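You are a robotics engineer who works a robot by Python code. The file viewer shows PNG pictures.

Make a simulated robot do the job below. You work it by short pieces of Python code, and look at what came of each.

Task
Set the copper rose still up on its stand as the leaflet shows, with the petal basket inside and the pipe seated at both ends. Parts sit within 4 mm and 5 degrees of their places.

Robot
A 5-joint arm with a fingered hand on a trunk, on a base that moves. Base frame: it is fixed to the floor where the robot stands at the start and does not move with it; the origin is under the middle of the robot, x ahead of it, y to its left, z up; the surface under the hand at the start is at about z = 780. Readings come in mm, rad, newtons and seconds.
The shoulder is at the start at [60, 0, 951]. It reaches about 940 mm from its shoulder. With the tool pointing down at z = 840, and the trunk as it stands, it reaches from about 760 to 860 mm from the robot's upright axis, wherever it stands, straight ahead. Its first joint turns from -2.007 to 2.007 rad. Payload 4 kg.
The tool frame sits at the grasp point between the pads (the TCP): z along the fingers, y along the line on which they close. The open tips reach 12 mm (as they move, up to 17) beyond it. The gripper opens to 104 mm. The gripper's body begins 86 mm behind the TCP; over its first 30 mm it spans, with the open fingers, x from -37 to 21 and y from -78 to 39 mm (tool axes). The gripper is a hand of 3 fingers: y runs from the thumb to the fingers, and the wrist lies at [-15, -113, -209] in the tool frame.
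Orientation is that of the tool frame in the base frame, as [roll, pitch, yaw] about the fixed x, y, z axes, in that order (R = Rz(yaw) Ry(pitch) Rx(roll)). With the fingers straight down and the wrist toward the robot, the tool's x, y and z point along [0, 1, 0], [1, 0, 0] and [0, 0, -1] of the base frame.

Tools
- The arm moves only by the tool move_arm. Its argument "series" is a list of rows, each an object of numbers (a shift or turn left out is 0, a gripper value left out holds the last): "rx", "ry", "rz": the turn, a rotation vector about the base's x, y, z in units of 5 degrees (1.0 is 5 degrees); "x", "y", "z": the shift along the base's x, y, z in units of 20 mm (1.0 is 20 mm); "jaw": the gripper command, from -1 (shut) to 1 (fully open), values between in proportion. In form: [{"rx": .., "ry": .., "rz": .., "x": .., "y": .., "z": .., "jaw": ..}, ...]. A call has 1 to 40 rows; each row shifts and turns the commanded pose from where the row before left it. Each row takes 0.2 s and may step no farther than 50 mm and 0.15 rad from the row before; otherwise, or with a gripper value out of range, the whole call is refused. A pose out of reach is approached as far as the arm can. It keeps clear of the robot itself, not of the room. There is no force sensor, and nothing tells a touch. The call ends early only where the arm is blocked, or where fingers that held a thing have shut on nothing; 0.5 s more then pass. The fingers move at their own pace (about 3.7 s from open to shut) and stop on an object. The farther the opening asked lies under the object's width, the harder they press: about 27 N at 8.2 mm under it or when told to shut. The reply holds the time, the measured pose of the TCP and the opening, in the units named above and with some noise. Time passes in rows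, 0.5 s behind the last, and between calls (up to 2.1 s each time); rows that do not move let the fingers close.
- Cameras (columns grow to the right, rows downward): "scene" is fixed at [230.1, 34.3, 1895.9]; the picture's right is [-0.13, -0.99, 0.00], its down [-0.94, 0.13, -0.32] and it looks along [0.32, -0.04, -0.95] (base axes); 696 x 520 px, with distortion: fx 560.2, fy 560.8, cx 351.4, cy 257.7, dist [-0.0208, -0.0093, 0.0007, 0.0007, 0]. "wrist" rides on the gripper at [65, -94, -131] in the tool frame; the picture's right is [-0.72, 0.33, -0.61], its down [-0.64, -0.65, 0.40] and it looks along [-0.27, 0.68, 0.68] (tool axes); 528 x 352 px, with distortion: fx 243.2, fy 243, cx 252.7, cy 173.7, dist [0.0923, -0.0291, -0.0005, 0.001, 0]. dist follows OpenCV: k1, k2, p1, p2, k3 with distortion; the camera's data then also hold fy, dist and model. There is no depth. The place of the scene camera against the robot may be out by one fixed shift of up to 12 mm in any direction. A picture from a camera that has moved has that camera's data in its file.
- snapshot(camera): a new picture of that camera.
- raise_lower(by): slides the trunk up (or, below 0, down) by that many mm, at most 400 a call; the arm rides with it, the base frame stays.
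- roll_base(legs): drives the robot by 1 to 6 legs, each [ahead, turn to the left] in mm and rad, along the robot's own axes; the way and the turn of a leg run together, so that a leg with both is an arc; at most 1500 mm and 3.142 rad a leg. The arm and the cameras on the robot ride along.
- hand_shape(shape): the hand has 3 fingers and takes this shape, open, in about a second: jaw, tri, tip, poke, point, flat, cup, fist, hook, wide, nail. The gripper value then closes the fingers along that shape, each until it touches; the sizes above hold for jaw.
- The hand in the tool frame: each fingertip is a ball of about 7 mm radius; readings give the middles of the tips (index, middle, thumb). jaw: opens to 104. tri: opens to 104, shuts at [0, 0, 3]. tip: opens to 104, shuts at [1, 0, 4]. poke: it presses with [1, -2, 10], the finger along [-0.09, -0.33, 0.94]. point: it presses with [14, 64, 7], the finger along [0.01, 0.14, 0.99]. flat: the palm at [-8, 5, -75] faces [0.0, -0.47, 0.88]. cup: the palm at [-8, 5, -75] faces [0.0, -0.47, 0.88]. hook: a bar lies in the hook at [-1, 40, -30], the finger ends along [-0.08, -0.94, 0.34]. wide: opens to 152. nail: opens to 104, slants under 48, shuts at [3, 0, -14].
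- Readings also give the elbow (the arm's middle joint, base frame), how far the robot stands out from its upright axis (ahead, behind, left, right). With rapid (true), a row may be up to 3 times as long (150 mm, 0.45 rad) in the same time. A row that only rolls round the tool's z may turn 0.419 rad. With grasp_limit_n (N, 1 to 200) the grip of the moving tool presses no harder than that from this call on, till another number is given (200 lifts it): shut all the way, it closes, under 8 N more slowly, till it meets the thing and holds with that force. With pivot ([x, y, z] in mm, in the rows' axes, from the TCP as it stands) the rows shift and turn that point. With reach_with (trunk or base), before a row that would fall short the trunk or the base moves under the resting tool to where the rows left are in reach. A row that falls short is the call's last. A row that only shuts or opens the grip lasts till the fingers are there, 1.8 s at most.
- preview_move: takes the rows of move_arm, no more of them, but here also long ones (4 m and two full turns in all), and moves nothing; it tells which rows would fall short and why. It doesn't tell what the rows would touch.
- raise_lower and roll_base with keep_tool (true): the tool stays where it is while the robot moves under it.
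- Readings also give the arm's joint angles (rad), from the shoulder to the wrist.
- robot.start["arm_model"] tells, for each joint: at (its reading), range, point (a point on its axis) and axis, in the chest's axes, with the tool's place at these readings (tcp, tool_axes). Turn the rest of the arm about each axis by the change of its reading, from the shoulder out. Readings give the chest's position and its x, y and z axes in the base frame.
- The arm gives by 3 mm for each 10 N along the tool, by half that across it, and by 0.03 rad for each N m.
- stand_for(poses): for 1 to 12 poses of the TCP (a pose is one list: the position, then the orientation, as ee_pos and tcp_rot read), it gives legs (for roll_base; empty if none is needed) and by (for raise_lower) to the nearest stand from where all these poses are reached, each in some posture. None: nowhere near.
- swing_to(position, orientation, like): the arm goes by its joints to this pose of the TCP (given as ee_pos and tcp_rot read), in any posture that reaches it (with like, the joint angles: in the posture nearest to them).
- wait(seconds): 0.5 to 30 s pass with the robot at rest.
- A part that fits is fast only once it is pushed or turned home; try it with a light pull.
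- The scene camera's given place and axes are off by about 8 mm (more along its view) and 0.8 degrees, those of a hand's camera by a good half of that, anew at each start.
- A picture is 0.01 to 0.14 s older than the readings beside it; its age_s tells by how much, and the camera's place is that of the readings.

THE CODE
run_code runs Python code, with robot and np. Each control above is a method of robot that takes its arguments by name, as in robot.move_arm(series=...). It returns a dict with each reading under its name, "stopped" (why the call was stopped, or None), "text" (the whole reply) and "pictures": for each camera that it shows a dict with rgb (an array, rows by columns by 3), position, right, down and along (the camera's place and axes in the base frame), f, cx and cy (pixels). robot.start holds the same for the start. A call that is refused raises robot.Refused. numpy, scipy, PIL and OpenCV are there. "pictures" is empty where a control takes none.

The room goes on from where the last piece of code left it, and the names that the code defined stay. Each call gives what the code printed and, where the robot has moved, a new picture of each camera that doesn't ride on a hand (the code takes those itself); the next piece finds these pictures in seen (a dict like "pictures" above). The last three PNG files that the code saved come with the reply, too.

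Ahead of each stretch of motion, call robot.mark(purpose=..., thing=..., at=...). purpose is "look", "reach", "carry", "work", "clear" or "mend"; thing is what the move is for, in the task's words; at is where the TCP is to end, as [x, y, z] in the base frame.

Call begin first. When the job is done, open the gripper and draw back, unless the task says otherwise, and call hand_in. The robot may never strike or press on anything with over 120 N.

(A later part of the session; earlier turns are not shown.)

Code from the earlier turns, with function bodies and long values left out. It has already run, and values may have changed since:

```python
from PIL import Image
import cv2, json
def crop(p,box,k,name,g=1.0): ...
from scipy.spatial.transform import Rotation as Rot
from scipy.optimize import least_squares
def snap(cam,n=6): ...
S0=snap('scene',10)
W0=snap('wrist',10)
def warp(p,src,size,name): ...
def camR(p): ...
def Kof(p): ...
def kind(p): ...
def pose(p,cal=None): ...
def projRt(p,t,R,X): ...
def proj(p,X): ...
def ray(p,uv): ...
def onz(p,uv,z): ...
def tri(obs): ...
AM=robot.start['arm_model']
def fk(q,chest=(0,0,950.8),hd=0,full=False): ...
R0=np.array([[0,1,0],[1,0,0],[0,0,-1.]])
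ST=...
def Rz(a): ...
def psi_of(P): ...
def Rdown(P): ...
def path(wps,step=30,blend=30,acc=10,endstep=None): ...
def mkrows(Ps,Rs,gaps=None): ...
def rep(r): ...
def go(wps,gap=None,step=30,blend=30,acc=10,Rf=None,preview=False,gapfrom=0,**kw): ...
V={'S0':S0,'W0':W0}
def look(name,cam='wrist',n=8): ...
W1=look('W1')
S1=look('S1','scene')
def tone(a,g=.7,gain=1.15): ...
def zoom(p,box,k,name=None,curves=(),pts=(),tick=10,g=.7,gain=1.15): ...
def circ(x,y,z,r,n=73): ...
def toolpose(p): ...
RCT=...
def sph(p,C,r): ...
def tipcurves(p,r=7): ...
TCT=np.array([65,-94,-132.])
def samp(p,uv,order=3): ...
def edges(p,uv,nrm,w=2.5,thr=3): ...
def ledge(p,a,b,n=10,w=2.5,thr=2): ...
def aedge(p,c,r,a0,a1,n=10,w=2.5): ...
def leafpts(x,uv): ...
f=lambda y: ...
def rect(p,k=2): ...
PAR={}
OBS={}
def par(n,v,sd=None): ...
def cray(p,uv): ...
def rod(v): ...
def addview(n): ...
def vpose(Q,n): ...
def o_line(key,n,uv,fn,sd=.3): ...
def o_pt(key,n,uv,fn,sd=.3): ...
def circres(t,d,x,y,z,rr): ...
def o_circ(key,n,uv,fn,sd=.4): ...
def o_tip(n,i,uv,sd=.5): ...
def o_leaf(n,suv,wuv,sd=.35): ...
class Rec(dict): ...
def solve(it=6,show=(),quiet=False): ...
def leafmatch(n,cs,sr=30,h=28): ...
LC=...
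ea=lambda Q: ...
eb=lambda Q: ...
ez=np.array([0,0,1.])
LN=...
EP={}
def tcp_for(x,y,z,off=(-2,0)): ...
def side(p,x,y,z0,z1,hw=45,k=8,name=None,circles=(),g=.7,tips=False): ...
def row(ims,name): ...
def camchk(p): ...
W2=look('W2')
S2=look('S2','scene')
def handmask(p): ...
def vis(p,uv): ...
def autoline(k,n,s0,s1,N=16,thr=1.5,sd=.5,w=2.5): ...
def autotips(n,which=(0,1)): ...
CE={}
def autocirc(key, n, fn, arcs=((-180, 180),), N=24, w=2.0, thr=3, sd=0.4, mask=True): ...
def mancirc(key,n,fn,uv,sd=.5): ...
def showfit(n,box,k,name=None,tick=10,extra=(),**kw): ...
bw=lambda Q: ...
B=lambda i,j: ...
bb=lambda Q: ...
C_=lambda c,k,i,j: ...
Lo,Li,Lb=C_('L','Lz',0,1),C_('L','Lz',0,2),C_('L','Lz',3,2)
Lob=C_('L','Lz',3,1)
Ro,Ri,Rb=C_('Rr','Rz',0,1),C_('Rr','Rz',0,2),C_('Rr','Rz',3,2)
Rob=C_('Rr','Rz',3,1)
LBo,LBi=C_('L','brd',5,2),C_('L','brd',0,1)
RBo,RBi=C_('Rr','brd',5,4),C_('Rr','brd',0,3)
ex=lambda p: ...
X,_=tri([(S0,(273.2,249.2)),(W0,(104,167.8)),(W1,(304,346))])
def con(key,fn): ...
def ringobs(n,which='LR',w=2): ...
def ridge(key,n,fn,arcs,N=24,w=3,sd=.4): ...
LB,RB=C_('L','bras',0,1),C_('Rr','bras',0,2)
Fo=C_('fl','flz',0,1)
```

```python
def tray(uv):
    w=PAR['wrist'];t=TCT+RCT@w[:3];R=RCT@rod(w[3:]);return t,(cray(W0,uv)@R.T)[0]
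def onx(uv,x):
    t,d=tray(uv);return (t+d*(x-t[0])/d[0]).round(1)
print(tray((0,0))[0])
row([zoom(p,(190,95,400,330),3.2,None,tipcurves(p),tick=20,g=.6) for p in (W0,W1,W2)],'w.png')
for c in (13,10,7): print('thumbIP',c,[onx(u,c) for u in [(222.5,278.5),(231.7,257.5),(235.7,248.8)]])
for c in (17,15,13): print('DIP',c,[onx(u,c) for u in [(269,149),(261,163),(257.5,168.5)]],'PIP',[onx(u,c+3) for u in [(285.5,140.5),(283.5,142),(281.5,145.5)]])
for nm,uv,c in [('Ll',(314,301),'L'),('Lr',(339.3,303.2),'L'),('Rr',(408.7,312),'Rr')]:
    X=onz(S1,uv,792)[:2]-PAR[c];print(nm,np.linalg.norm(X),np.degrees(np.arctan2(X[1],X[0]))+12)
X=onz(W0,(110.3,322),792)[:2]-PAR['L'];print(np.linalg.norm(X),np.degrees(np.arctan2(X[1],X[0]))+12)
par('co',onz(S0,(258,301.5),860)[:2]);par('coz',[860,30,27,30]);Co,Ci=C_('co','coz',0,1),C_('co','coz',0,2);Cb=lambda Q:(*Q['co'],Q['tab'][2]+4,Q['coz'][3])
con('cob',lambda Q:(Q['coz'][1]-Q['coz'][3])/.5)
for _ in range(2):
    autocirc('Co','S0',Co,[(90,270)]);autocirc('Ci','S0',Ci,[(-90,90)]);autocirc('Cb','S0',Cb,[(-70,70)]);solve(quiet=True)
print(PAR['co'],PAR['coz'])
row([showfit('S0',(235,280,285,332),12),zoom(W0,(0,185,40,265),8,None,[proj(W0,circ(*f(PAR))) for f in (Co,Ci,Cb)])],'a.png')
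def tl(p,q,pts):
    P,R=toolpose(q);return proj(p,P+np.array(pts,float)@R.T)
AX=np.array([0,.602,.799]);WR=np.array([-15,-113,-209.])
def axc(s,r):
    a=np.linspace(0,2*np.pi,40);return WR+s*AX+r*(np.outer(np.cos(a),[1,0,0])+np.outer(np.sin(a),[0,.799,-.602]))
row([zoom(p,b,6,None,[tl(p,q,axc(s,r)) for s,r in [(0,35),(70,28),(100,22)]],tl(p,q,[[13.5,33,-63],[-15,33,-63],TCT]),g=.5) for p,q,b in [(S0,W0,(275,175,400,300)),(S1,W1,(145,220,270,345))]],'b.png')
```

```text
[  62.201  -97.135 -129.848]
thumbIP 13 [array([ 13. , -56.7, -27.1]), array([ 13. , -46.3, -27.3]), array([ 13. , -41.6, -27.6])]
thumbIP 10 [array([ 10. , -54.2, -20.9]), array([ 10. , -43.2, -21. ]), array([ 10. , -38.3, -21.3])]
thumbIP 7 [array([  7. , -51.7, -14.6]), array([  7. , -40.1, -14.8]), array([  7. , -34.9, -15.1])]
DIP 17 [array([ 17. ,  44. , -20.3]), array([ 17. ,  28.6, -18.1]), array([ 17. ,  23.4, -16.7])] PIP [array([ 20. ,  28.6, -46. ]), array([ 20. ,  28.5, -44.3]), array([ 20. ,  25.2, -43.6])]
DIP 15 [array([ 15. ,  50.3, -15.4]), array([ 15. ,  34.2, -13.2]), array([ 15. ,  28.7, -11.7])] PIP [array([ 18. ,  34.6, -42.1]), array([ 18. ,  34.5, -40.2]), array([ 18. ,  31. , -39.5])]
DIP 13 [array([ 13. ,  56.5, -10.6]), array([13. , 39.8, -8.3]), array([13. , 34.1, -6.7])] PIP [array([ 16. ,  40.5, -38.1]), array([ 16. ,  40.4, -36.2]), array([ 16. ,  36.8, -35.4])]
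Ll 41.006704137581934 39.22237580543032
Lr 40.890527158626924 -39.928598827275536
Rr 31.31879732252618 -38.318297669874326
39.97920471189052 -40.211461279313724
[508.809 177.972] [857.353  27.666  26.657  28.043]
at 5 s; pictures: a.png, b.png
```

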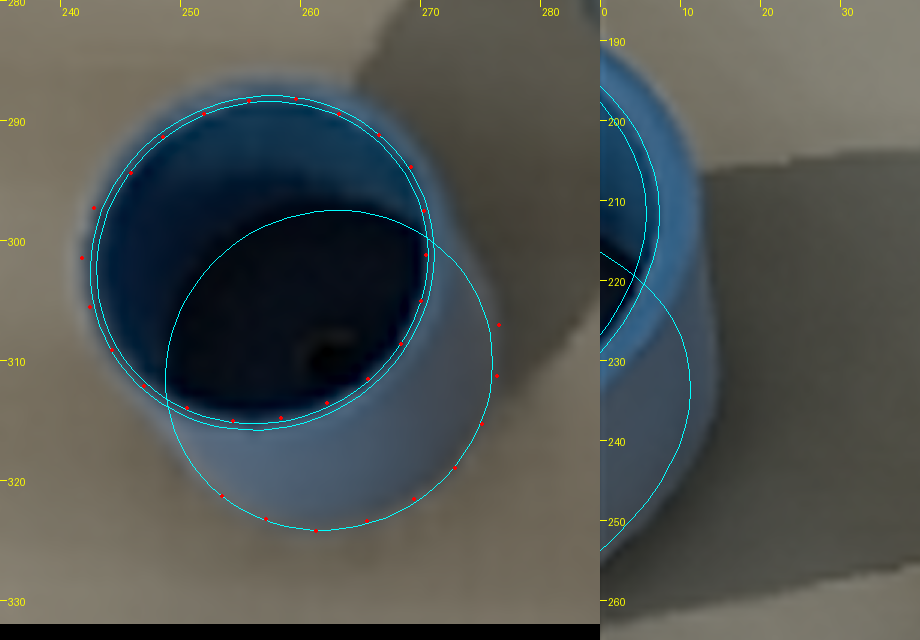

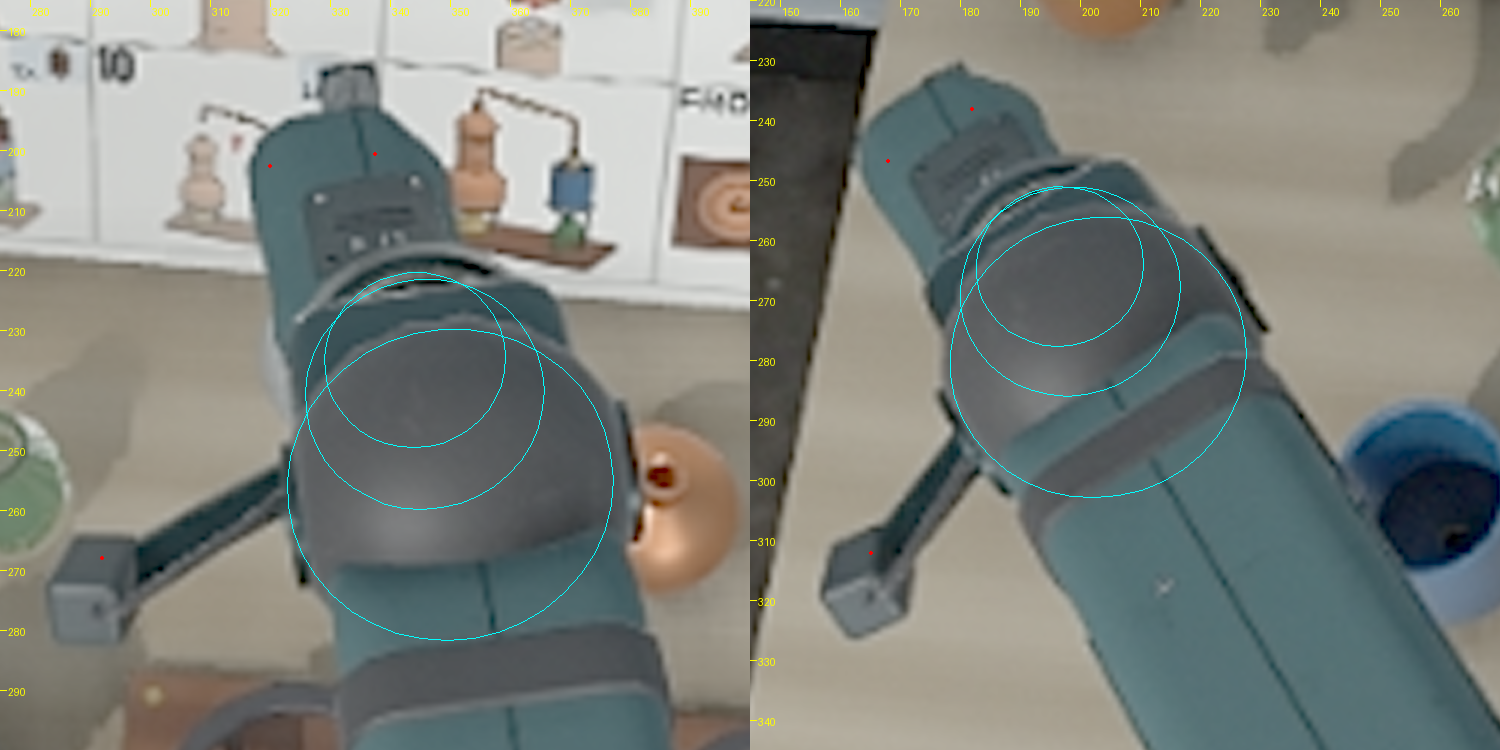

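```python
par('coz',[858,30,26.7,30])
for _ in range(2):
    autocirc('Co','S0',Co,[(90,270)],w=1.0);autocirc('Ci','S0',Ci,[(-180,180)],w=1.2);autocirc('Cb','S0',Cb,[(-70,70)]);autocirc('Co','W0',Co,[(90,270)],N=90,w=2.5);autocirc('Ci','W0',Ci,[(0,270)],N=90,w=2);autocirc('Cb','W0',Cb,[(0,85)],N=90,w=2.5);solve(quiet=True)
print(PAR['co'],PAR['coz'])
def handballs(t):
    yD=np.interp(t,[7,24.4,32,58],[17,30,35.5,52]);yP=np.interp(t,[7,24.4,32,58],[27,34.5,38,39]);yI=np.interp(t,[7,24,32,58],[27,36.5,41.5,53])
    ch={'idx':[(6,t,3.8,7),(7.3,yD,-12,8),(10,yP,-37,9),(13,24,-66,11)],'mid':[(-11.3,t,3.7,7),(-10.5,yD+1,-13,8),(-8.5,yP+6,-39,9),(-5,27,-65,11)],
        'thumb':[(0,-t-1,3,7.7),(0,-yI,-18,10.5),(2,-45,-50,12),(5,-40,-78,17),(7,-33,-105,15)],
        'palm1':[(11,24,-70,13),(8,-40,-112,15)],'palm2':[(-5,27,-70,13),(-8,-40,-112,17)],'palm3':[(-17,20,-73,12),(-20,-40,-112,17)],
        'wr':[(*(WR+115*AX),23),(*(WR+85*AX),27),(*(WR+65*AX),37),(*WR,41)],'cam':[(66,-103,-138,17),(10,-80,-150,8)]}
    Bs=[];N=[]
    for k,c in ch.items():
        c=np.array(c,float)
        for a,b in zip(c[:-1],c[1:]):
            n=int(np.linalg.norm((b-a)[:3])/4)+2;Bs+=list(np.linspace(a,b,n));N+=[k]*n
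    return np.array(Bs),np.array(N)
def handcurves(p,q=None,skip=('wr','cam')):
    q=q or p;P,R=toolpose(q);Bs,N=handballs(q['rd']['fingertips'][0][1]);k=4;h,w=p['rgb'].shape[:2];out=[]
    for nm in set(N)-set(skip):
        m=np.zeros((h*k,w*k),np.uint8)
        for b in Bs[N==nm]: cv2.fillPoly(m,[np.int32(sph(p,P+R@b[:3],b[3])*k)],1)
        out+=[c[:,0]/k for c in cv2.findContours(m,cv2.RETR_EXTERNAL,cv2.CHAIN_APPROX_SIMPLE)[0] if len(c)>2]
    return out
row([zoom(p,(190,95,440,330),3.4,None,handcurves(p),tick=20,g=.6) for p in (W0,W2)],'w.png')
row([zoom(p,b,6,None,handcurves(p,q,()),g=.5) for p,q,b in [(S0,W0,(275,175,400,300)),(S1,W1,(145,220,270,345))]],'b.png')
row([Image.fromarray(tone(rect(W0,8)[0][560:1200,1050:1750])),Image.fromarray(tone(rect(W0,8)[0][400:650,1550:1800])).resize((640,640),Image.BICUBIC)],'a.png')
```

```text
[510.489 178.553] [853.524  29.742  26.757  29.733]
at 5 s; pictures: w.png, b.png, a.png
```

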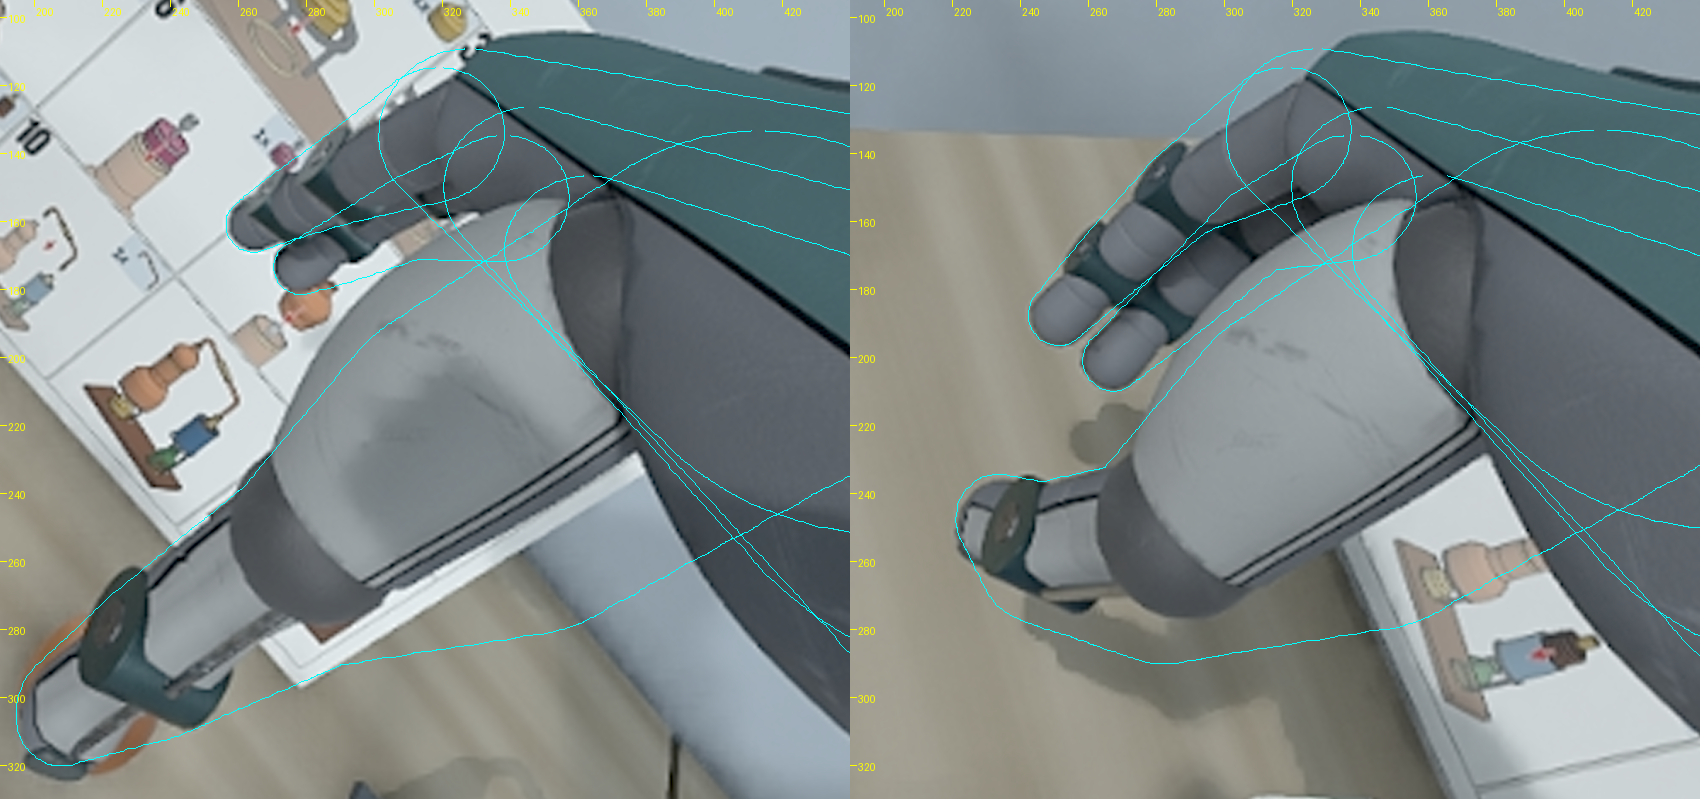

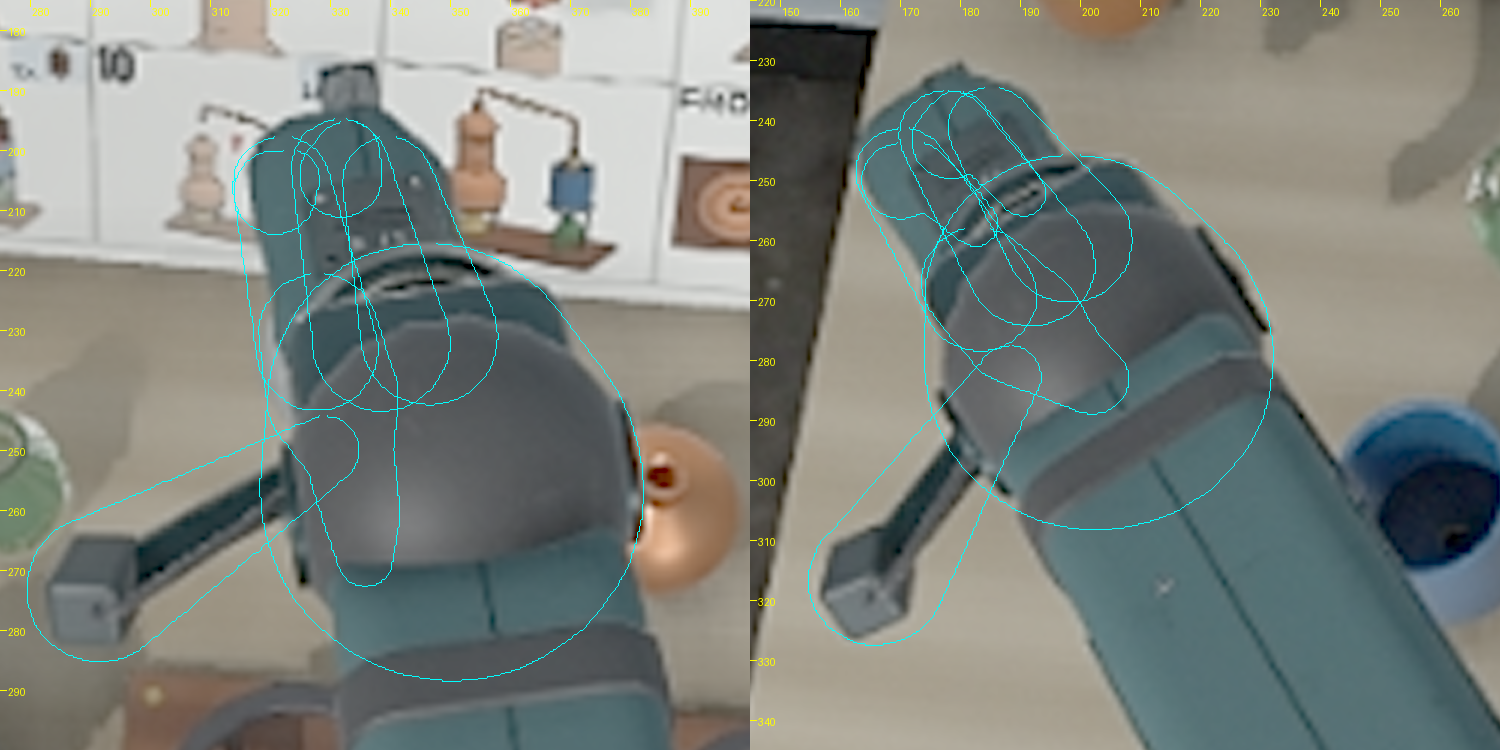

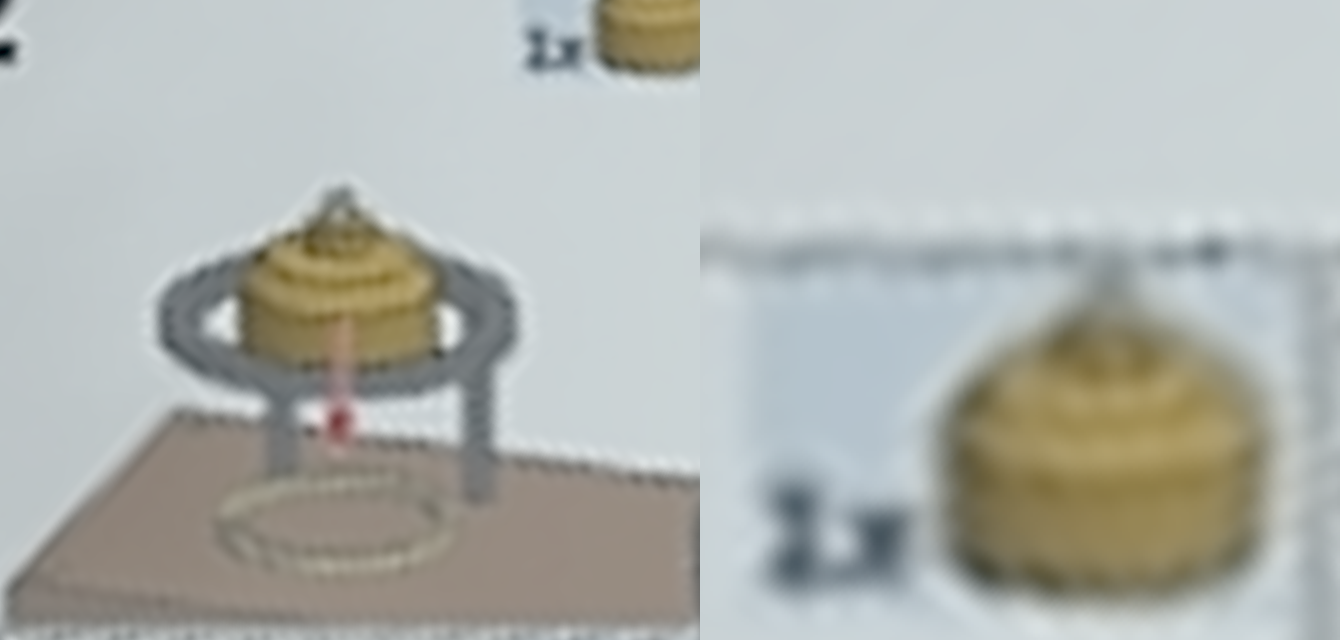

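```python
from functools import lru_cache
TA=np.array(AM['tool_axes']);AX=TA@np.array(AM['axis'][6]);AX/=np.linalg.norm(AX);WR=TA@(np.array(AM['point'][5])-AM['tcp']);print(AX,WR);AX[0]=0
@lru_cache(None)
def handballs(t):
    yD=np.interp(t,[7,24.4,32,58],[17,30,35.5,52]);yP=np.interp(t,[7,24.4,32,58],[27,34.5,38,39]);yI=np.interp(t,[7,24,32,58],[27,36,41,53])
    ch={'idx':[(6,t,3.8,7),(7.0,yD,-12,8),(9.5,yP,-37,8.7),(11.5,25,-68,10.5)],'mid':[(-11.3,t,3.7,7),(-10.3,yD+1,-13,8),(-8,yP+6,-39,9),(-5,28,-67,11)],
        'thumb':[(0,-t-1,3,7.7),(0,-yI,-18,10),(3.5,-40,-50,11.5),(7,-31,-74,17),(9,-22,-92,13)],
        'palm1':[(10,25,-76,13),(5,-45,-120,16)],'palm2':[(-5,29,-73,13),(-8,-45,-120,19)],'palm3':[(-17,20,-77,12),(-20,-45,-120,17)],
        'wr':[(*(WR+115*AX),24),(*(WR+85*AX),27),(*(WR+65*AX),37),(*WR,41)],'cam':[(66,-101,-138,16),(10,-80,-150,8)]}
    Bs=[];N=[]
    for k,c in ch.items():
        c=np.array(c,float)
        for a,b in zip(c[:-1],c[1:]):
            n=int(np.linalg.norm((b-a)[:3])/4)+2;Bs+=list(np.linspace(a,b,n));N+=[k]*n
    return np.array(Bs),np.array(N)
def Rb_(o): return Rot.from_euler('y',o[0]).as_matrix()@R0@rod(AX*o[1])
def Rof(P,o,sh=None):
    sh=ST['sh'] if sh is None else np.array(sh);Bm=Rb_(o);d=np.array(P[:2])-sh
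    return Rz(np.arctan2(d[1],d[0])-np.arcsin((Bm@-WR)[1]/np.linalg.norm(d)))@Bm
def o_of(th,ty=0):
    th,ty=np.radians([th,ty]);u=np.array([np.sin(th)*np.cos(ty),np.sin(ty),-np.cos(th)*np.cos(ty)])
    return least_squares(lambda o:Rb_(o)[2]-u,[-abs(th)*.5,th]).x
def cyl(X,c,r0,r1,z0,z1):
    r=np.linalg.norm(X[:,:2]-c,axis=1);a=np.maximum(r-r1,r0-r if r0>0 else -99);b=np.maximum(X[:,2]-z1,z0-X[:,2]);return np.hypot(np.maximum(a,0),np.maximum(b,0))+np.minimum(np.maximum(a,b),0)
def boxd(X,O,Ax,lo,hi):
    q=(X-O)@np.array(Ax).T;d=np.maximum(q-hi,np.array(lo)-q);return np.linalg.norm(np.maximum(d,0),axis=1)+np.minimum(d.max(1),0)
OBJ={'cooler':(PAR['co'].copy(),0,30,779,856),'flask':(PAR['fl'].copy(),0,21,779,840),'column':(np.array([732,283.]),0,26,779,840),'head':(np.array([577,-85.]),0,28,779,852),'pot':(np.array([422,-220.]),0,46,779,875)}
def env(X):
    a,b=ea(PAR),eb(PAR);L,Rr=PAR['L'],PAR['Rr'];zt=PAR['tab'][2];D={}
    D['table']=boxd(X,PAR['tab'][:3],[a,b,ez],[0,0,-60],[552,1800,0]);D['board']=boxd(X,np.r_[(L+Rr)/2,zt],[a,b,ez],[-61,-137,0],[61,137,13])
    D['wall']=(PAR['room']-X)@a
    lf=PAR['leaf'];Bm=leafpts(lf,[[1,0],[0,1]])-lf[:3];D['leaf']=boxd(X,lf[:3],[Bm[0],Bm[1],np.cross(*Bm)],[0,-5,-5],[420,297,0])
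    for nm,c,k,pr,br in (('L',L,PAR['Lz'],40.3,27.2),('R',Rr,PAR['Rz'],30.5,24.1)):
        D['ring'+nm]=cyl(X,c,k[2],k[1],k[0]-5,k[0]);D['brass'+nm]=cyl(X,c,br-.1,br+.1,zt,PAR['bras'][0])-2
        for s in (1,-1): D['post'+nm+str(s)]=cyl(X,c+pr*(a*np.cos(.69)+s*b*np.sin(.69))[:2],0,3,zt,k[0])
    for k,v in OBJ.items(): D[k]=cyl(X,*v)
    return D
def clear(P,R,t,skip=(),n=3):
    Bs,N=handballs(t);D=env(P+Bs[:,:3]@R.T);o=[]
    for k,d in D.items():
        if k in skip: continue
        d=d-Bs[:,3];i=d.argmin();o.append((round(float(d[i]),1),k,str(N[i])))
    return sorted(o)[:n]
def gpose(X,o,g=(-2.5,0,3.5),sh=None):
    P=np.array(X,float)
    for _ in range(3): R=Rof(P,o,sh);P=np.array(X,float)-R@np.array(g,float)
    return P,R
print(o_of(74,4),o_of(50,0))
for sh in [(60,0),(60,80),(90,150),(120,200),(130,250)]:
    print('SH',sh)
    for th in (45,52,60,-52):
        o=o_of(th,0)
        print(' flask',th,'pick',clear(*gpose([*PAR['fl'],803],o,sh=sh),36,['flask'],2),'place',clear(*gpose([*PAR['Rr'],815+7],o,sh=sh),29,['flask'],2))
    for th in (60,68,75,-60):
        o=o_of(th,4)
        print(' burner',th,'pick',clear(*gpose([*PAR['bur'],795],o,sh=sh),38,[],2),'place',clear(*gpose([*PAR['L'],807+7],o,sh=sh),31,[],3))
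```

```text
[-0.     0.602  0.799] [ -15.104 -113.481 -209.275]
[-0.746  1.344] [-0.386  1.103]
SH (60, 0)
 flask 45 pick [(10.4, 'table', 'mid'), (11.1, 'ringL', 'wr')] place [(-9.0, 'postR1', 'idx'), (1.1, 'ringR', 'idx')]
 flask 52 pick [(-3.4, 'ringL', 'wr'), (-2.5, 'postL-1', 'wr')] place [(-7.9, 'postR1', 'idx'), (6.8, 'ringR', 'idx')]
 flask 60 pick [(-20.2, 'ringL', 'wr'), (-16.6, 'postL-1', 'wr')] place [(-5.6, 'postR1', 'idx'), (12.5, 'brassR', 'mid')]
 flask -52 pick [(-13.5, 'cooler', 'palm1'), (9.8, 'table', 'idx')] place [(-8.7, 'postR-1', 'mid'), (12.9, 'ringR', 'palm3')]
 burner 60 pick [(3.7, 'table', 'mid'), (34.2, 'cooler', 'wr')] place [(-8.8, 'ringL', 'idx'), (-3.3, 'postL1', 'idx'), (6.8, 'brassL', 'mid')]
 burner 68 pick [(3.2, 'table', 'mid'), (35.8, 'cooler', 'wr')] place [(-4.2, 'ringL', 'idx'), (-2.2, 'postL1', 'idx'), (6.2, 'brassL', 'mid')]
 burner 75 pick [(2.8, 'table', 'mid'), (37.1, 'cooler', 'wr')] place [(-1.6, 'postL1', 'idx'), (0.1, 'ringL', 'idx'), (5.9, 'brassL', 'mid')]
 burner -60 pick [(3.4, 'table', 'thumb'), (87.0, 'cooler', 'wr')] place [(-2.1, 'ringL', 'mid'), (6.9, 'brassL', 'idx'), (6.9, 'postL-1', 'mid')]
SH (60, 80)
 flask 45 pick [(10.4, 'table', 'mid'), (12.5, 'ringL', 'wr')] place [(-5.2, 'postR1', 'idx'), (1.1, 'ringR', 'idx')]
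 flask 52 pick [(-1.1, 'ringL', 'wr'), (4.9, 'postL-1', 'wr')] place [(-2.8, 'postR1', 'idx'), (6.8, 'ringR', 'idx')]
 flask 60 pick [(-16.8, 'ringL', 'wr'), (-1.1, 'postL-1', 'wr')] place [(-0.4, 'postR1', 'idx'), (12.5, 'brassR', 'mid')]
 flask -52 pick [(-12.3, 'cooler', 'thumb'), (9.8, 'table', 'idx')] place [(-9.2, 'postR-1', 'mid'), (12.9, 'ringR', 'palm3')]
 burner 60 pick [(3.7, 'table', 'mid'), (53.6, 'cooler', 'wr')] place [(-8.8, 'ringL', 'idx'), (-0.9, 'postL1', 'idx'), (6.8, 'brassL', 'mid')]
 burner 68 pick [(3.2, 'table', 'mid'), (55.9, 'cooler', 'wr')] place [(-4.2, 'ringL', 'idx'), (-0.2, 'postL1', 'idx'), (6.2, 'brassL', 'mid')]
 burner 75 pick [(2.8, 'table', 'mid'), (57.6, 'cooler', 'wr')] place [(0.1, 'ringL', 'idx'), (0.2, 'postL1', 'idx'), (5.9, 'brassL', 'mid')]
 burner -60 pick [(3.4, 'table', 'thumb'), (103.1, 'cooler', 'wr')] place [(-2.1, 'ringL', 'mid'), (2.0, 'postL-1', 'mid'), (6.9, 'brassL', 'idx')]
SH (90, 150)
 flask 45 pick [(10.4, 'table', 'mid'), (16.7, 'ringL', 'wr')] place [(0.0, 'postR1', 'idx'), (1.1, 'ringR', 'idx')]
 flask 52 pick [(5.1, 'ringL', 'wr'), (9.7, 'table', 'mid')] place [(2.4, 'postR1', 'idx'), (6.8, 'ringR', 'idx')]
 flask 60 pick [(-6.1, 'ringL', 'wr'), (9.0, 'table', 'mid')] place [(4.7, 'postR1', 'idx'), (12.5, 'brassR', 'mid')]
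 flask -52 pick [(-10.2, 'cooler', 'thumb'), (9.8, 'table', 'idx')] place [(-8.9, 'postR-1', 'idx'), (12.9, 'ringR', 'palm3')]
 burner 60 pick [(3.7, 'table', 'mid'), (69.0, 'cooler', 'palm3')] place [(-8.8, 'ringL', 'idx'), (0.6, 'postL1', 'idx'), (6.8, 'brassL', 'mid')]
 burner 68 pick [(3.2, 'table', 'mid'), (67.6, 'cooler', 'palm3')] place [(-4.2, 'ringL', 'idx'), (2.1, 'postL1', 'idx'), (6.2, 'brassL', 'mid')]
 burner 75 pick [(2.8, 'table', 'mid'), (67.1, 'cooler', 'palm3')] place [(0.1, 'ringL', 'idx'), (3.5, 'postL1', 'idx'), (5.9, 'brassL', 'mid')]
 burner -60 pick [(3.4, 'table', 'thumb'), (113.5, 'cooler', 'thumb')] place [(-2.1, 'ringL', 'mid'), (-0.4, 'postL-1', 'mid'), (6.9, 'brassL', 'idx')]
SH (120, 200)
 flask 45 pick [(10.4, 'table', 'mid'), (13.3, 'cooler', 'wr')] place [(1.1, 'ringR', 'idx'), (3.9, 'postR1', 'idx')]
 flask 52 pick [(5.8, 'cooler', 'wr'), (9.7, 'table', 'mid')] place [(6.2, 'postR1', 'idx'), (6.8, 'ringR', 'idx')]
 flask 60 pick [(2.4, 'cooler', 'wr'), (6.1, 'ringL', 'wr')] place [(8.4, 'postR1', 'idx'), (12.5, 'brassR', 'mid')]
 flask -52 pick [(-7.3, 'cooler', 'palm1'), (9.8, 'table', 'idx')] place [(-8.4, 'postR-1', 'idx'), (12.9, 'ringR', 'palm3')]
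 burner 60 pick [(3.7, 'table', 'mid'), (73.4, 'cooler', 'palm3')] place [(-8.8, 'ringL', 'idx'), (3.7, 'postL1', 'idx'), (6.8, 'brassL', 'mid')]
 burner 68 pick [(3.2, 'table', 'mid'), (71.8, 'cooler', 'palm3')] place [(-4.2, 'ringL', 'idx'), (5.8, 'postL1', 'idx'), (6.2, 'brassL', 'mid')]
 burner 75 pick [(2.8, 'table', 'mid'), (71.2, 'cooler', 'palm3')] place [(0.1, 'ringL', 'idx'), (5.9, 'brassL', 'mid'), (7.4, 'postL1', 'idx')]
 burner -60 pick [(3.4, 'table', 'thumb'), (115.3, 'cooler', 'thumb')] place [(-2.1, 'ringL', 'mid'), (-1.7, 'postL-1', 'mid'), (6.9, 'brassL', 'idx')]
SH (130, 250)
 flask 45 pick [(5.9, 'cooler', 'wr'), (10.4, 'table', 'mid')] place [(1.1, 'ringR', 'idx'), (6.5, 'postR1', 'idx')]
 flask 52 pick [(-4.1, 'cooler', 'wr'), (9.7, 'table', 'mid')] place [(6.8, 'ringR', 'idx'), (8.7, 'postR1', 'idx')]
 flask 60 pick [(-9.4, 'cooler', 'wr'), (9.0, 'table', 'mid')] place [(10.9, 'postR1', 'idx'), (12.5, 'brassR', 'mid')]
 flask -52 pick [(-4.3, 'cooler', 'palm1'), (9.8, 'table', 'idx')] place [(-6.6, 'postR-1', 'idx'), (12.0, 'postR1', 'mid')]
 burner 60 pick [(3.7, 'table', 'mid'), (77.6, 'cooler', 'palm3')] place [(-8.8, 'ringL', 'idx'), (6.8, 'brassL', 'mid'), (7.1, 'postL1', 'idx')]
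 burner 68 pick [(3.2, 'table', 'mid'), (75.8, 'cooler', 'palm3')] place [(-4.2, 'ringL', 'idx'), (6.2, 'brassL', 'mid'), (8.7, 'board', 'mid')]
 burner 75 pick [(2.8, 'table', 'mid'), (74.7, 'cooler', 'palm2')] place [(0.1, 'ringL', 'idx'), (5.9, 'brassL', 'mid'), (8.4, 'board', 'mid')]
 burner -60 pick [(3.4, 'table', 'thumb'), (118.3, 'cooler', 'thumb')] place [(-3.4, 'postL-1', 'mid'), (-2.1, 'ringL', 'mid'), (6.9, 'brassL', 'idx')]
at 5 s; pictures: none, as the robot has not moved
```

```python
pt=np.array(AM['point']);L1=np.linalg.norm(pt[3]-pt[1]);L2=np.linalg.norm(pt[5]-pt[3])
el=lambda v:np.arctan2(v[2],np.hypot(v[0],v[1]));e1,e2,e3=el(pt[3]-pt[1]),el(pt[5]-pt[3]),el(np.array(AM['axis'][6]));at=AM['at']
def ik(P,R,sh=None,zs=None):
    sh=ST['sh'] if sh is None else np.array(sh);zs=ST.get('zs',950.9) if zs is None else zs
    Wp=P+R@WR;d=Wp[:2]-sh;r=np.linalg.norm(d);h=Wp[2]-zs;D=np.hypot(r,h)
    if D>L1+L2: return np.full(3,9.)
    a1=np.arctan2(h,r)+np.arccos((L1**2+D*D-L2**2)/(2*L1*D));a2=np.arctan2(h,r)-np.arccos((L2**2+D*D-L1**2)/(2*L2*D));A=R@AX;a3=np.arctan2(A[2],A[:2]@d/r)
    return np.array([at[1]+e1-a1,at[3]+(a1-a2)-(e1-e2),at[5]+(a2-a3)-(e2-e3)])
print(ik(ST['P'],ST['R']),L1,L2)
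zt=PAR['tab'][2]
for sh in [(40,200),(40,220),(30,240),(60,0),(20,-60),(20,-200)]:
    print('SH',sh);sg=1 if sh[1]>100 else -1
    for th,ty,h in [(47,0,21),(50,0,22),(50,-4,24),(52,-4,25)] if sg>0 else [(-42,0,22),(-48,0,24)]:
        o=o_of(th,ty);pl=gpose([*PAR['Rr'],zt+12+h+7],o,sh=sh)
        print(' flask',th,ty,'pick',clear(*gpose([*PAR['fl'],zt+h],o,sh=sh),36,['flask'],1),'place',clear(*pl,29,['flask'],2),ik(*pl,sh,1050))
    for th,ty in [(78,2),(82,2),(82,4),(86,2),(86,4),(90,3)] if sg>0 else [(-62,0),(-66,0)]:
        o=o_of(th,ty);h=10.5+8.6*abs(np.sin(np.radians(th)))-31*np.radians(ty);pl=gpose([*PAR['L'],zt+12+h+6],o,sh=sh)
        print(' burner',th,ty,'pick',clear(*gpose([*PAR['bur'],zt+h],o,sh=sh),38,[],1),'place',clear(*pl,31,['brassL'],3),clear(pl[0]-[0,0,6],pl[1],34,['brassL'],2),ik(*pl,sh,1050))
```

```text
[0.403 1.824 0.268] 341.35847726400465 356.64455694710944
SH (40, 200)
 flask 47 0 pick [(7.4, 'table', 'mid')] place [(1.1, 'postR1', 'idx'), (3.4, 'ringR', 'idx')] [ 0.624  2.409 -0.886]
 flask 50 0 pick [(8.1, 'table', 'mid')] place [(2.1, 'postR1', 'idx'), (5.7, 'ringR', 'idx')] [ 0.647  2.419 -0.956]
 flask 50 -4 pick [(7.6, 'table', 'mid')] place [(3.2, 'postR1', 'idx'), (7.8, 'ringR', 'idx')] [ 0.617  2.413 -0.872]
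 flask 52 -4 pick [(8.4, 'table', 'mid')] place [(3.8, 'postR1', 'idx'), (9.0, 'ringR', 'idx')] [ 0.631  2.42  -0.92 ]
 burner 78 2 pick [(0.7, 'table', 'wr')] place [(2.4, 'ringL', 'idx'), (5.7, 'postL1', 'idx'), (8.3, 'board', 'mid')] [(2.4, 'board', 'mid'), (4.8, 'postL1', 'idx')] [ 1.044  2.455 -1.782]
 burner 82 2 pick [(-9.5, 'table', 'wr')] place [(4.7, 'ringL', 'idx'), (6.4, 'postL1', 'idx'), (8.3, 'board', 'mid')] [(2.4, 'board', 'mid'), (5.5, 'postL1', 'idx')] [ 1.097  2.425 -1.861]
 burner 82 4 pick [(-12.9, 'table', 'wr')] place [(4.4, 'ringL', 'idx'), (6.5, 'postL1', 'idx'), (8.3, 'board', 'mid')] [(2.5, 'board', 'mid'), (5.6, 'postL1', 'idx')] [ 1.115  2.414 -1.889]
 burner 86 2 pick [(-19.2, 'table', 'wr')] place [(3.2, 'board', 'palm3'), (7.0, 'ringL', 'idx'), (7.0, 'table', 'wr')] [(-2.5, 'board', 'palm3'), (1.2, 'table', 'wr')] [ 1.149  2.392 -1.935]
 burner 86 4 pick [(-22.3, 'table', 'wr')] place [(2.9, 'board', 'palm3'), (4.4, 'table', 'wr'), (6.7, 'ringL', 'idx')] [(-2.9, 'board', 'palm3'), (-1.4, 'table', 'wr')] [ 1.166  2.38  -1.961]
 burner 90 3 pick [(-29.6, 'table', 'wr')] place [(-2.6, 'board', 'palm3'), (-2.6, 'table', 'wr'), (7.5, 'postL1', 'mid')] [(-8.3, 'table', 'wr'), (-8.0, 'board', 'palm3')] [ 1.206  2.348 -2.015]
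SH (40, 220)
 flask 47 0 pick [(7.4, 'table', 'mid')] place [(2.0, 'postR1', 'idx'), (3.4, 'ringR', 'idx')] [ 0.633  2.372 -0.858]
 flask 50 0 pick [(6.2, 'cooler', 'wr')] place [(3.0, 'postR1', 'idx'), (5.7, 'ringR', 'idx')] [ 0.655  2.382 -0.928]
 flask 50 -4 pick [(7.6, 'table', 'mid')] place [(4.1, 'postR1', 'idx'), (7.8, 'ringR', 'idx')] [ 0.626  2.376 -0.844]
 flask 52 -4 pick [(7.5, 'cooler', 'wr')] place [(4.7, 'postR1', 'idx'), (9.0, 'ringR', 'idx')] [ 0.64   2.383 -0.892]
 burner 78 2 pick [(1.9, 'table', 'wr')] place [(2.4, 'ringL', 'idx'), (6.8, 'postL1', 'idx'), (8.3, 'board', 'mid')] [(2.4, 'board', 'mid'), (6.0, 'postL1', 'idx')] [ 1.038  2.439 -1.76 ]
 burner 82 2 pick [(-7.7, 'table', 'wr')] place [(4.7, 'ringL', 'idx'), (7.5, 'postL1', 'idx'), (8.3, 'board', 'mid')] [(2.4, 'board', 'mid'), (6.8, 'postL1', 'idx')] [ 1.091  2.409 -1.839]
 burner 82 4 pick [(-11.0, 'table', 'wr')] place [(4.4, 'ringL', 'idx'), (7.6, 'postL1', 'idx'), (8.3, 'board', 'mid')] [(2.5, 'board', 'mid'), (6.8, 'postL1', 'idx')] [ 1.109  2.398 -1.867]
 burner 86 2 pick [(-17.2, 'table', 'wr')] place [(3.8, 'board', 'palm3'), (7.0, 'ringL', 'idx'), (7.1, 'table', 'wr')] [(-1.6, 'board', 'palm3'), (1.3, 'table', 'wr')] [ 1.142  2.376 -1.913]
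 burner 86 4 pick [(-20.2, 'table', 'wr')] place [(3.5, 'board', 'palm3'), (4.5, 'table', 'wr'), (6.7, 'ringL', 'idx')] [(-1.9, 'board', 'palm3'), (-1.2, 'table', 'wr')] [ 1.159  2.364 -1.939]
 burner 90 3 pick [(-27.5, 'table', 'wr')] place [(-2.5, 'table', 'wr'), (-1.8, 'board', 'palm3'), (8.7, 'postL1', 'mid')] [(-8.2, 'table', 'wr'), (-6.4, 'board', 'palm3')] [ 1.199  2.333 -1.994]
SH (30, 240)
 flask 47 0 pick [(6.2, 'cooler', 'wr')] place [(2.4, 'postR1', 'idx'), (3.4, 'ringR', 'idx')] [ 0.652  2.308 -0.813]
 flask 50 0 pick [(3.4, 'cooler', 'wr')] place [(3.4, 'postR1', 'idx'), (5.7, 'ringR', 'idx')] [ 0.672  2.319 -0.881]
 flask 50 -4 pick [(6.7, 'cooler', 'wr')] place [(4.5, 'postR1', 'idx'), (7.8, 'ringR', 'idx')] [ 0.645  2.312 -0.799]
 flask 52 -4 pick [(4.8, 'cooler', 'wr')] place [(5.1, 'postR1', 'idx'), (9.0, 'ringR', 'idx')] [ 0.658  2.32  -0.845]
 burner 78 2 pick [(3.5, 'table', 'mid')] place [(2.4, 'ringL', 'idx'), (7.6, 'postL1', 'idx'), (8.3, 'board', 'mid')] [(2.4, 'board', 'mid'), (7.0, 'postL1', 'idx')] [ 1.025  2.398 -1.707]
 burner 82 2 pick [(-5.9, 'table', 'wr')] place [(4.7, 'ringL', 'idx'), (8.3, 'board', 'mid'), (8.3, 'postL1', 'idx')] [(2.4, 'board', 'mid'), (7.8, 'postL1', 'idx')] [ 1.077  2.37  -1.786]
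 burner 82 4 pick [(-9.0, 'table', 'wr')] place [(4.4, 'ringL', 'idx'), (8.3, 'board', 'mid'), (8.4, 'postL1', 'idx')] [(2.5, 'board', 'mid'), (7.0, 'table', 'wr')] [ 1.095  2.359 -1.814]
 burner 86 2 pick [(-15.1, 'table', 'wr')] place [(4.4, 'board', 'palm3'), (7.0, 'ringL', 'idx'), (7.1, 'table', 'wr')] [(-0.8, 'board', 'palm3'), (1.3, 'table', 'wr')] [ 1.128  2.338 -1.86 ]
 burner 86 4 pick [(-18.1, 'table', 'wr')] place [(4.0, 'board', 'palm3'), (4.6, 'table', 'wr'), (6.7, 'ringL', 'idx')] [(-1.2, 'table', 'wr'), (-1.1, 'board', 'palm3')] [ 1.145  2.326 -1.886]
 burner 90 3 pick [(-25.4, 'table', 'wr')] place [(-2.5, 'table', 'wr'), (-1.1, 'board', 'palm3'), (9.1, 'ringL', 'idx')] [(-8.1, 'table', 'wr'), (-5.2, 'board', 'palm3')] [ 1.185  2.295 -1.941]
SH (60, 0)
 flask -42 0 pick [(0.9, 'cooler', 'thumb')] place [(-9.7, 'postR-1', 'mid'), (5.2, 'ringR', 'palm3')] [ 0.442  2.68  -0.916]
 flask -48 0 pick [(-6.3, 'cooler', 'thumb')] place [(-9.8, 'postR-1', 'mid'), (9.8, 'ringR', 'palm3')] [ 0.498  2.705 -1.069]
 burner -62 0 pick [(3.4, 'table', 'idx')] place [(1.0, 'ringL', 'mid'), (8.1, 'postL-1', 'mid'), (8.4, 'board', 'idx')] [(2.4, 'board', 'idx'), (6.4, 'ringL', 'mid')] [ 0.721  2.653 -1.419]
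 burner -66 0 pick [(-2.1, 'table', 'cam')] place [(2.7, 'ringL', 'mid'), (8.5, 'board', 'idx'), (9.2, 'postL-1', 'mid')] [(2.5, 'board', 'idx'), (8.4, 'ringL', 'mid')] [ 0.782  2.648 -1.528]
SH (20, -60)
 flask -42 0 pick [(2.5, 'cooler', 'thumb')] place [(-9.2, 'postR-1', 'mid'), (5.2, 'ringR', 'palm3')] [ 0.463  2.591 -0.848]
 flask -48 0 pick [(-6.4, 'cooler', 'palm1')] place [(-7.6, 'postR-1', 'mid'), (9.8, 'ringR', 'palm3')] [ 0.509  2.619 -0.993]
 burner -62 0 pick [(3.4, 'table', 'idx')] place [(1.0, 'ringL', 'mid'), (8.4, 'board', 'idx'), (11.4, 'postL-1', 'mid')] [(2.4, 'board', 'idx'), (6.4, 'ringL', 'mid')] [ 0.71   2.515 -1.27 ]
 burner -66 0 pick [(-2.7, 'table', 'cam')] place [(2.7, 'ringL', 'mid'), (8.5, 'board', 'idx'), (12.5, 'postL-1', 'mid')] [(2.5, 'board', 'idx'), (8.4, 'ringL', 'mid')] [ 0.76   2.514 -1.373]
SH (20, -200)
 flask -42 0 pick [(-5.3, 'ringL', 'cam')] place [(-0.4, 'postR-1', 'mid'), (5.2, 'ringR', 'palm3')] [ 0.473  2.557 -0.823]
 flask -48 0 pick [(-18.2, 'ringL', 'cam')] place [(1.9, 'postR-1', 'mid'), (9.8, 'ringR', 'palm3')] [ 0.515  2.585 -0.966]
 burner -62 0 pick [(3.4, 'table', 'idx')] place [(1.0, 'ringL', 'mid'), (8.4, 'board', 'idx'), (19.4, 'postL-1', 'mid')] [(2.4, 'board', 'idx'), (6.4, 'ringL', 'mid')] [ 0.727  2.364 -1.136]
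 burner -66 0 pick [(-2.7, 'table', 'cam')] place [(2.7, 'ringL', 'mid'), (8.5, 'board', 'idx'), (19.7, 'postL1', 'thumb')] [(2.5, 'board', 'idx'), (8.4, 'ringL', 'mid')] [ 0.768  2.367 -1.233]
at 5 s; pictures: none, as the robot has not moved
```

```python
def sync(r,keep=False):
    ca=np.array(r['chest axes']);cp=np.array(r['chest position']);ST['sh']=(cp+60*ca[0])[:2];ST['zs']=cp[2]+.1;ST['hd']=np.arctan2(ca[0][1],ca[0][0])
    rep(r);print('sh',ST['sh'],'hd',ST['hd'],r['robot x, y, heading'])
robot.mark(purpose='reach',thing='burner',at=[550,370,797])
r=robot.raise_lower(by=100);ST['P']=ST['P']+[0,0,100];sync(r)
r=robot.roll_base(legs=[[0,1.65],[238,0],[0,-1.80]],keep_tool=True);sync(r);print(r['text'])
W3=look('W3');addview('W3');camchk(W3);zoom(W3,(0,0,528,352),3,'w.png',[proj(W3,circ(*B(5,4)(PAR))),proj(W3,leafpts(PAR['leaf'],[[0,297],[0,0],[100,0],[200,0]]))]+[proj(W3,LN[k](PAR)[0]+np.outer(np.linspace(0,500,20),LN[k](PAR)[1])) for k in ('tl','rc')],tick=50)
```

```text
t 6.3 stop None ee [567.6, 290.1, 951.6] err [-0.7  0.7 -0.4] rerr [ 0.003 -0.001 -0.003] gap 35.2 
 tips [[6.6, 24.3, 3.9], [-11.1, 24.6, 3.9], [-0.6, -25.7, 3.1]] q [-0.492, 0.403, 0.0, 1.826, 0.0, 0.265, 0.003] chest [0.3, 0.4, 1051.4]
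sh [60.3  0.4] hd 0.0 [-3.1, 1.8, 0.002]
t 9.0 stop None ee [569.4, 288.8, 953.4] err [ 1.1 -0.6  1.4] rerr [-0.008 -0.004 -0.007] gap 35.2 
 tips [[6.6, 24.3, 3.9], [-11.1, 24.6, 3.9], [-0.6, -25.7, 3.1]] q [-0.286, 0.391, 0.0, 1.843, 0.0, 0.262, -0.014] chest [0.4, 0.3, 1051.3]
sh [59.344 11.502] hd 0.18780517391030457 [-1.2, -1.5, 0.185]
t: 9.0
ee_pos: [569.4, 288.8, 953.4]
tcp_rot: [-3.141, 0.009, 2.055]
finger_gap: 35.2
shape: jaw
fingertips: [[6.6, 24.3, 3.9], [-11.1, 24.6, 3.9], [-0.6, -25.7, 3.1]]
joint angles: [-0.286, 0.391, 0.0, 1.843, 0.0, 0.262, -0.014]
elbow: [206.4, 85.0, 1348.8]
trunk travel left (down, up): [-564.0, 426.0]
robot x, y, heading: [-1.2, -1.5, 0.185]
stands out: [677.0, 286.0, 326.0, 326.0]
chest position: [0.4, 0.3, 1051.3]
chest axes: [[0.9824, 0.1867, -0.0002], [-0.1867, 0.9824, -0.0001], [0.0001, 0.0001, 1.0]]
cut short: leg 1
cam in tool [  66.87   -94.224 -131.051] tool from cam [568.433 290.713 952.479] fk [611.905 177.451 852.08 ]
at 9 s; pictures: scene, w.png
```

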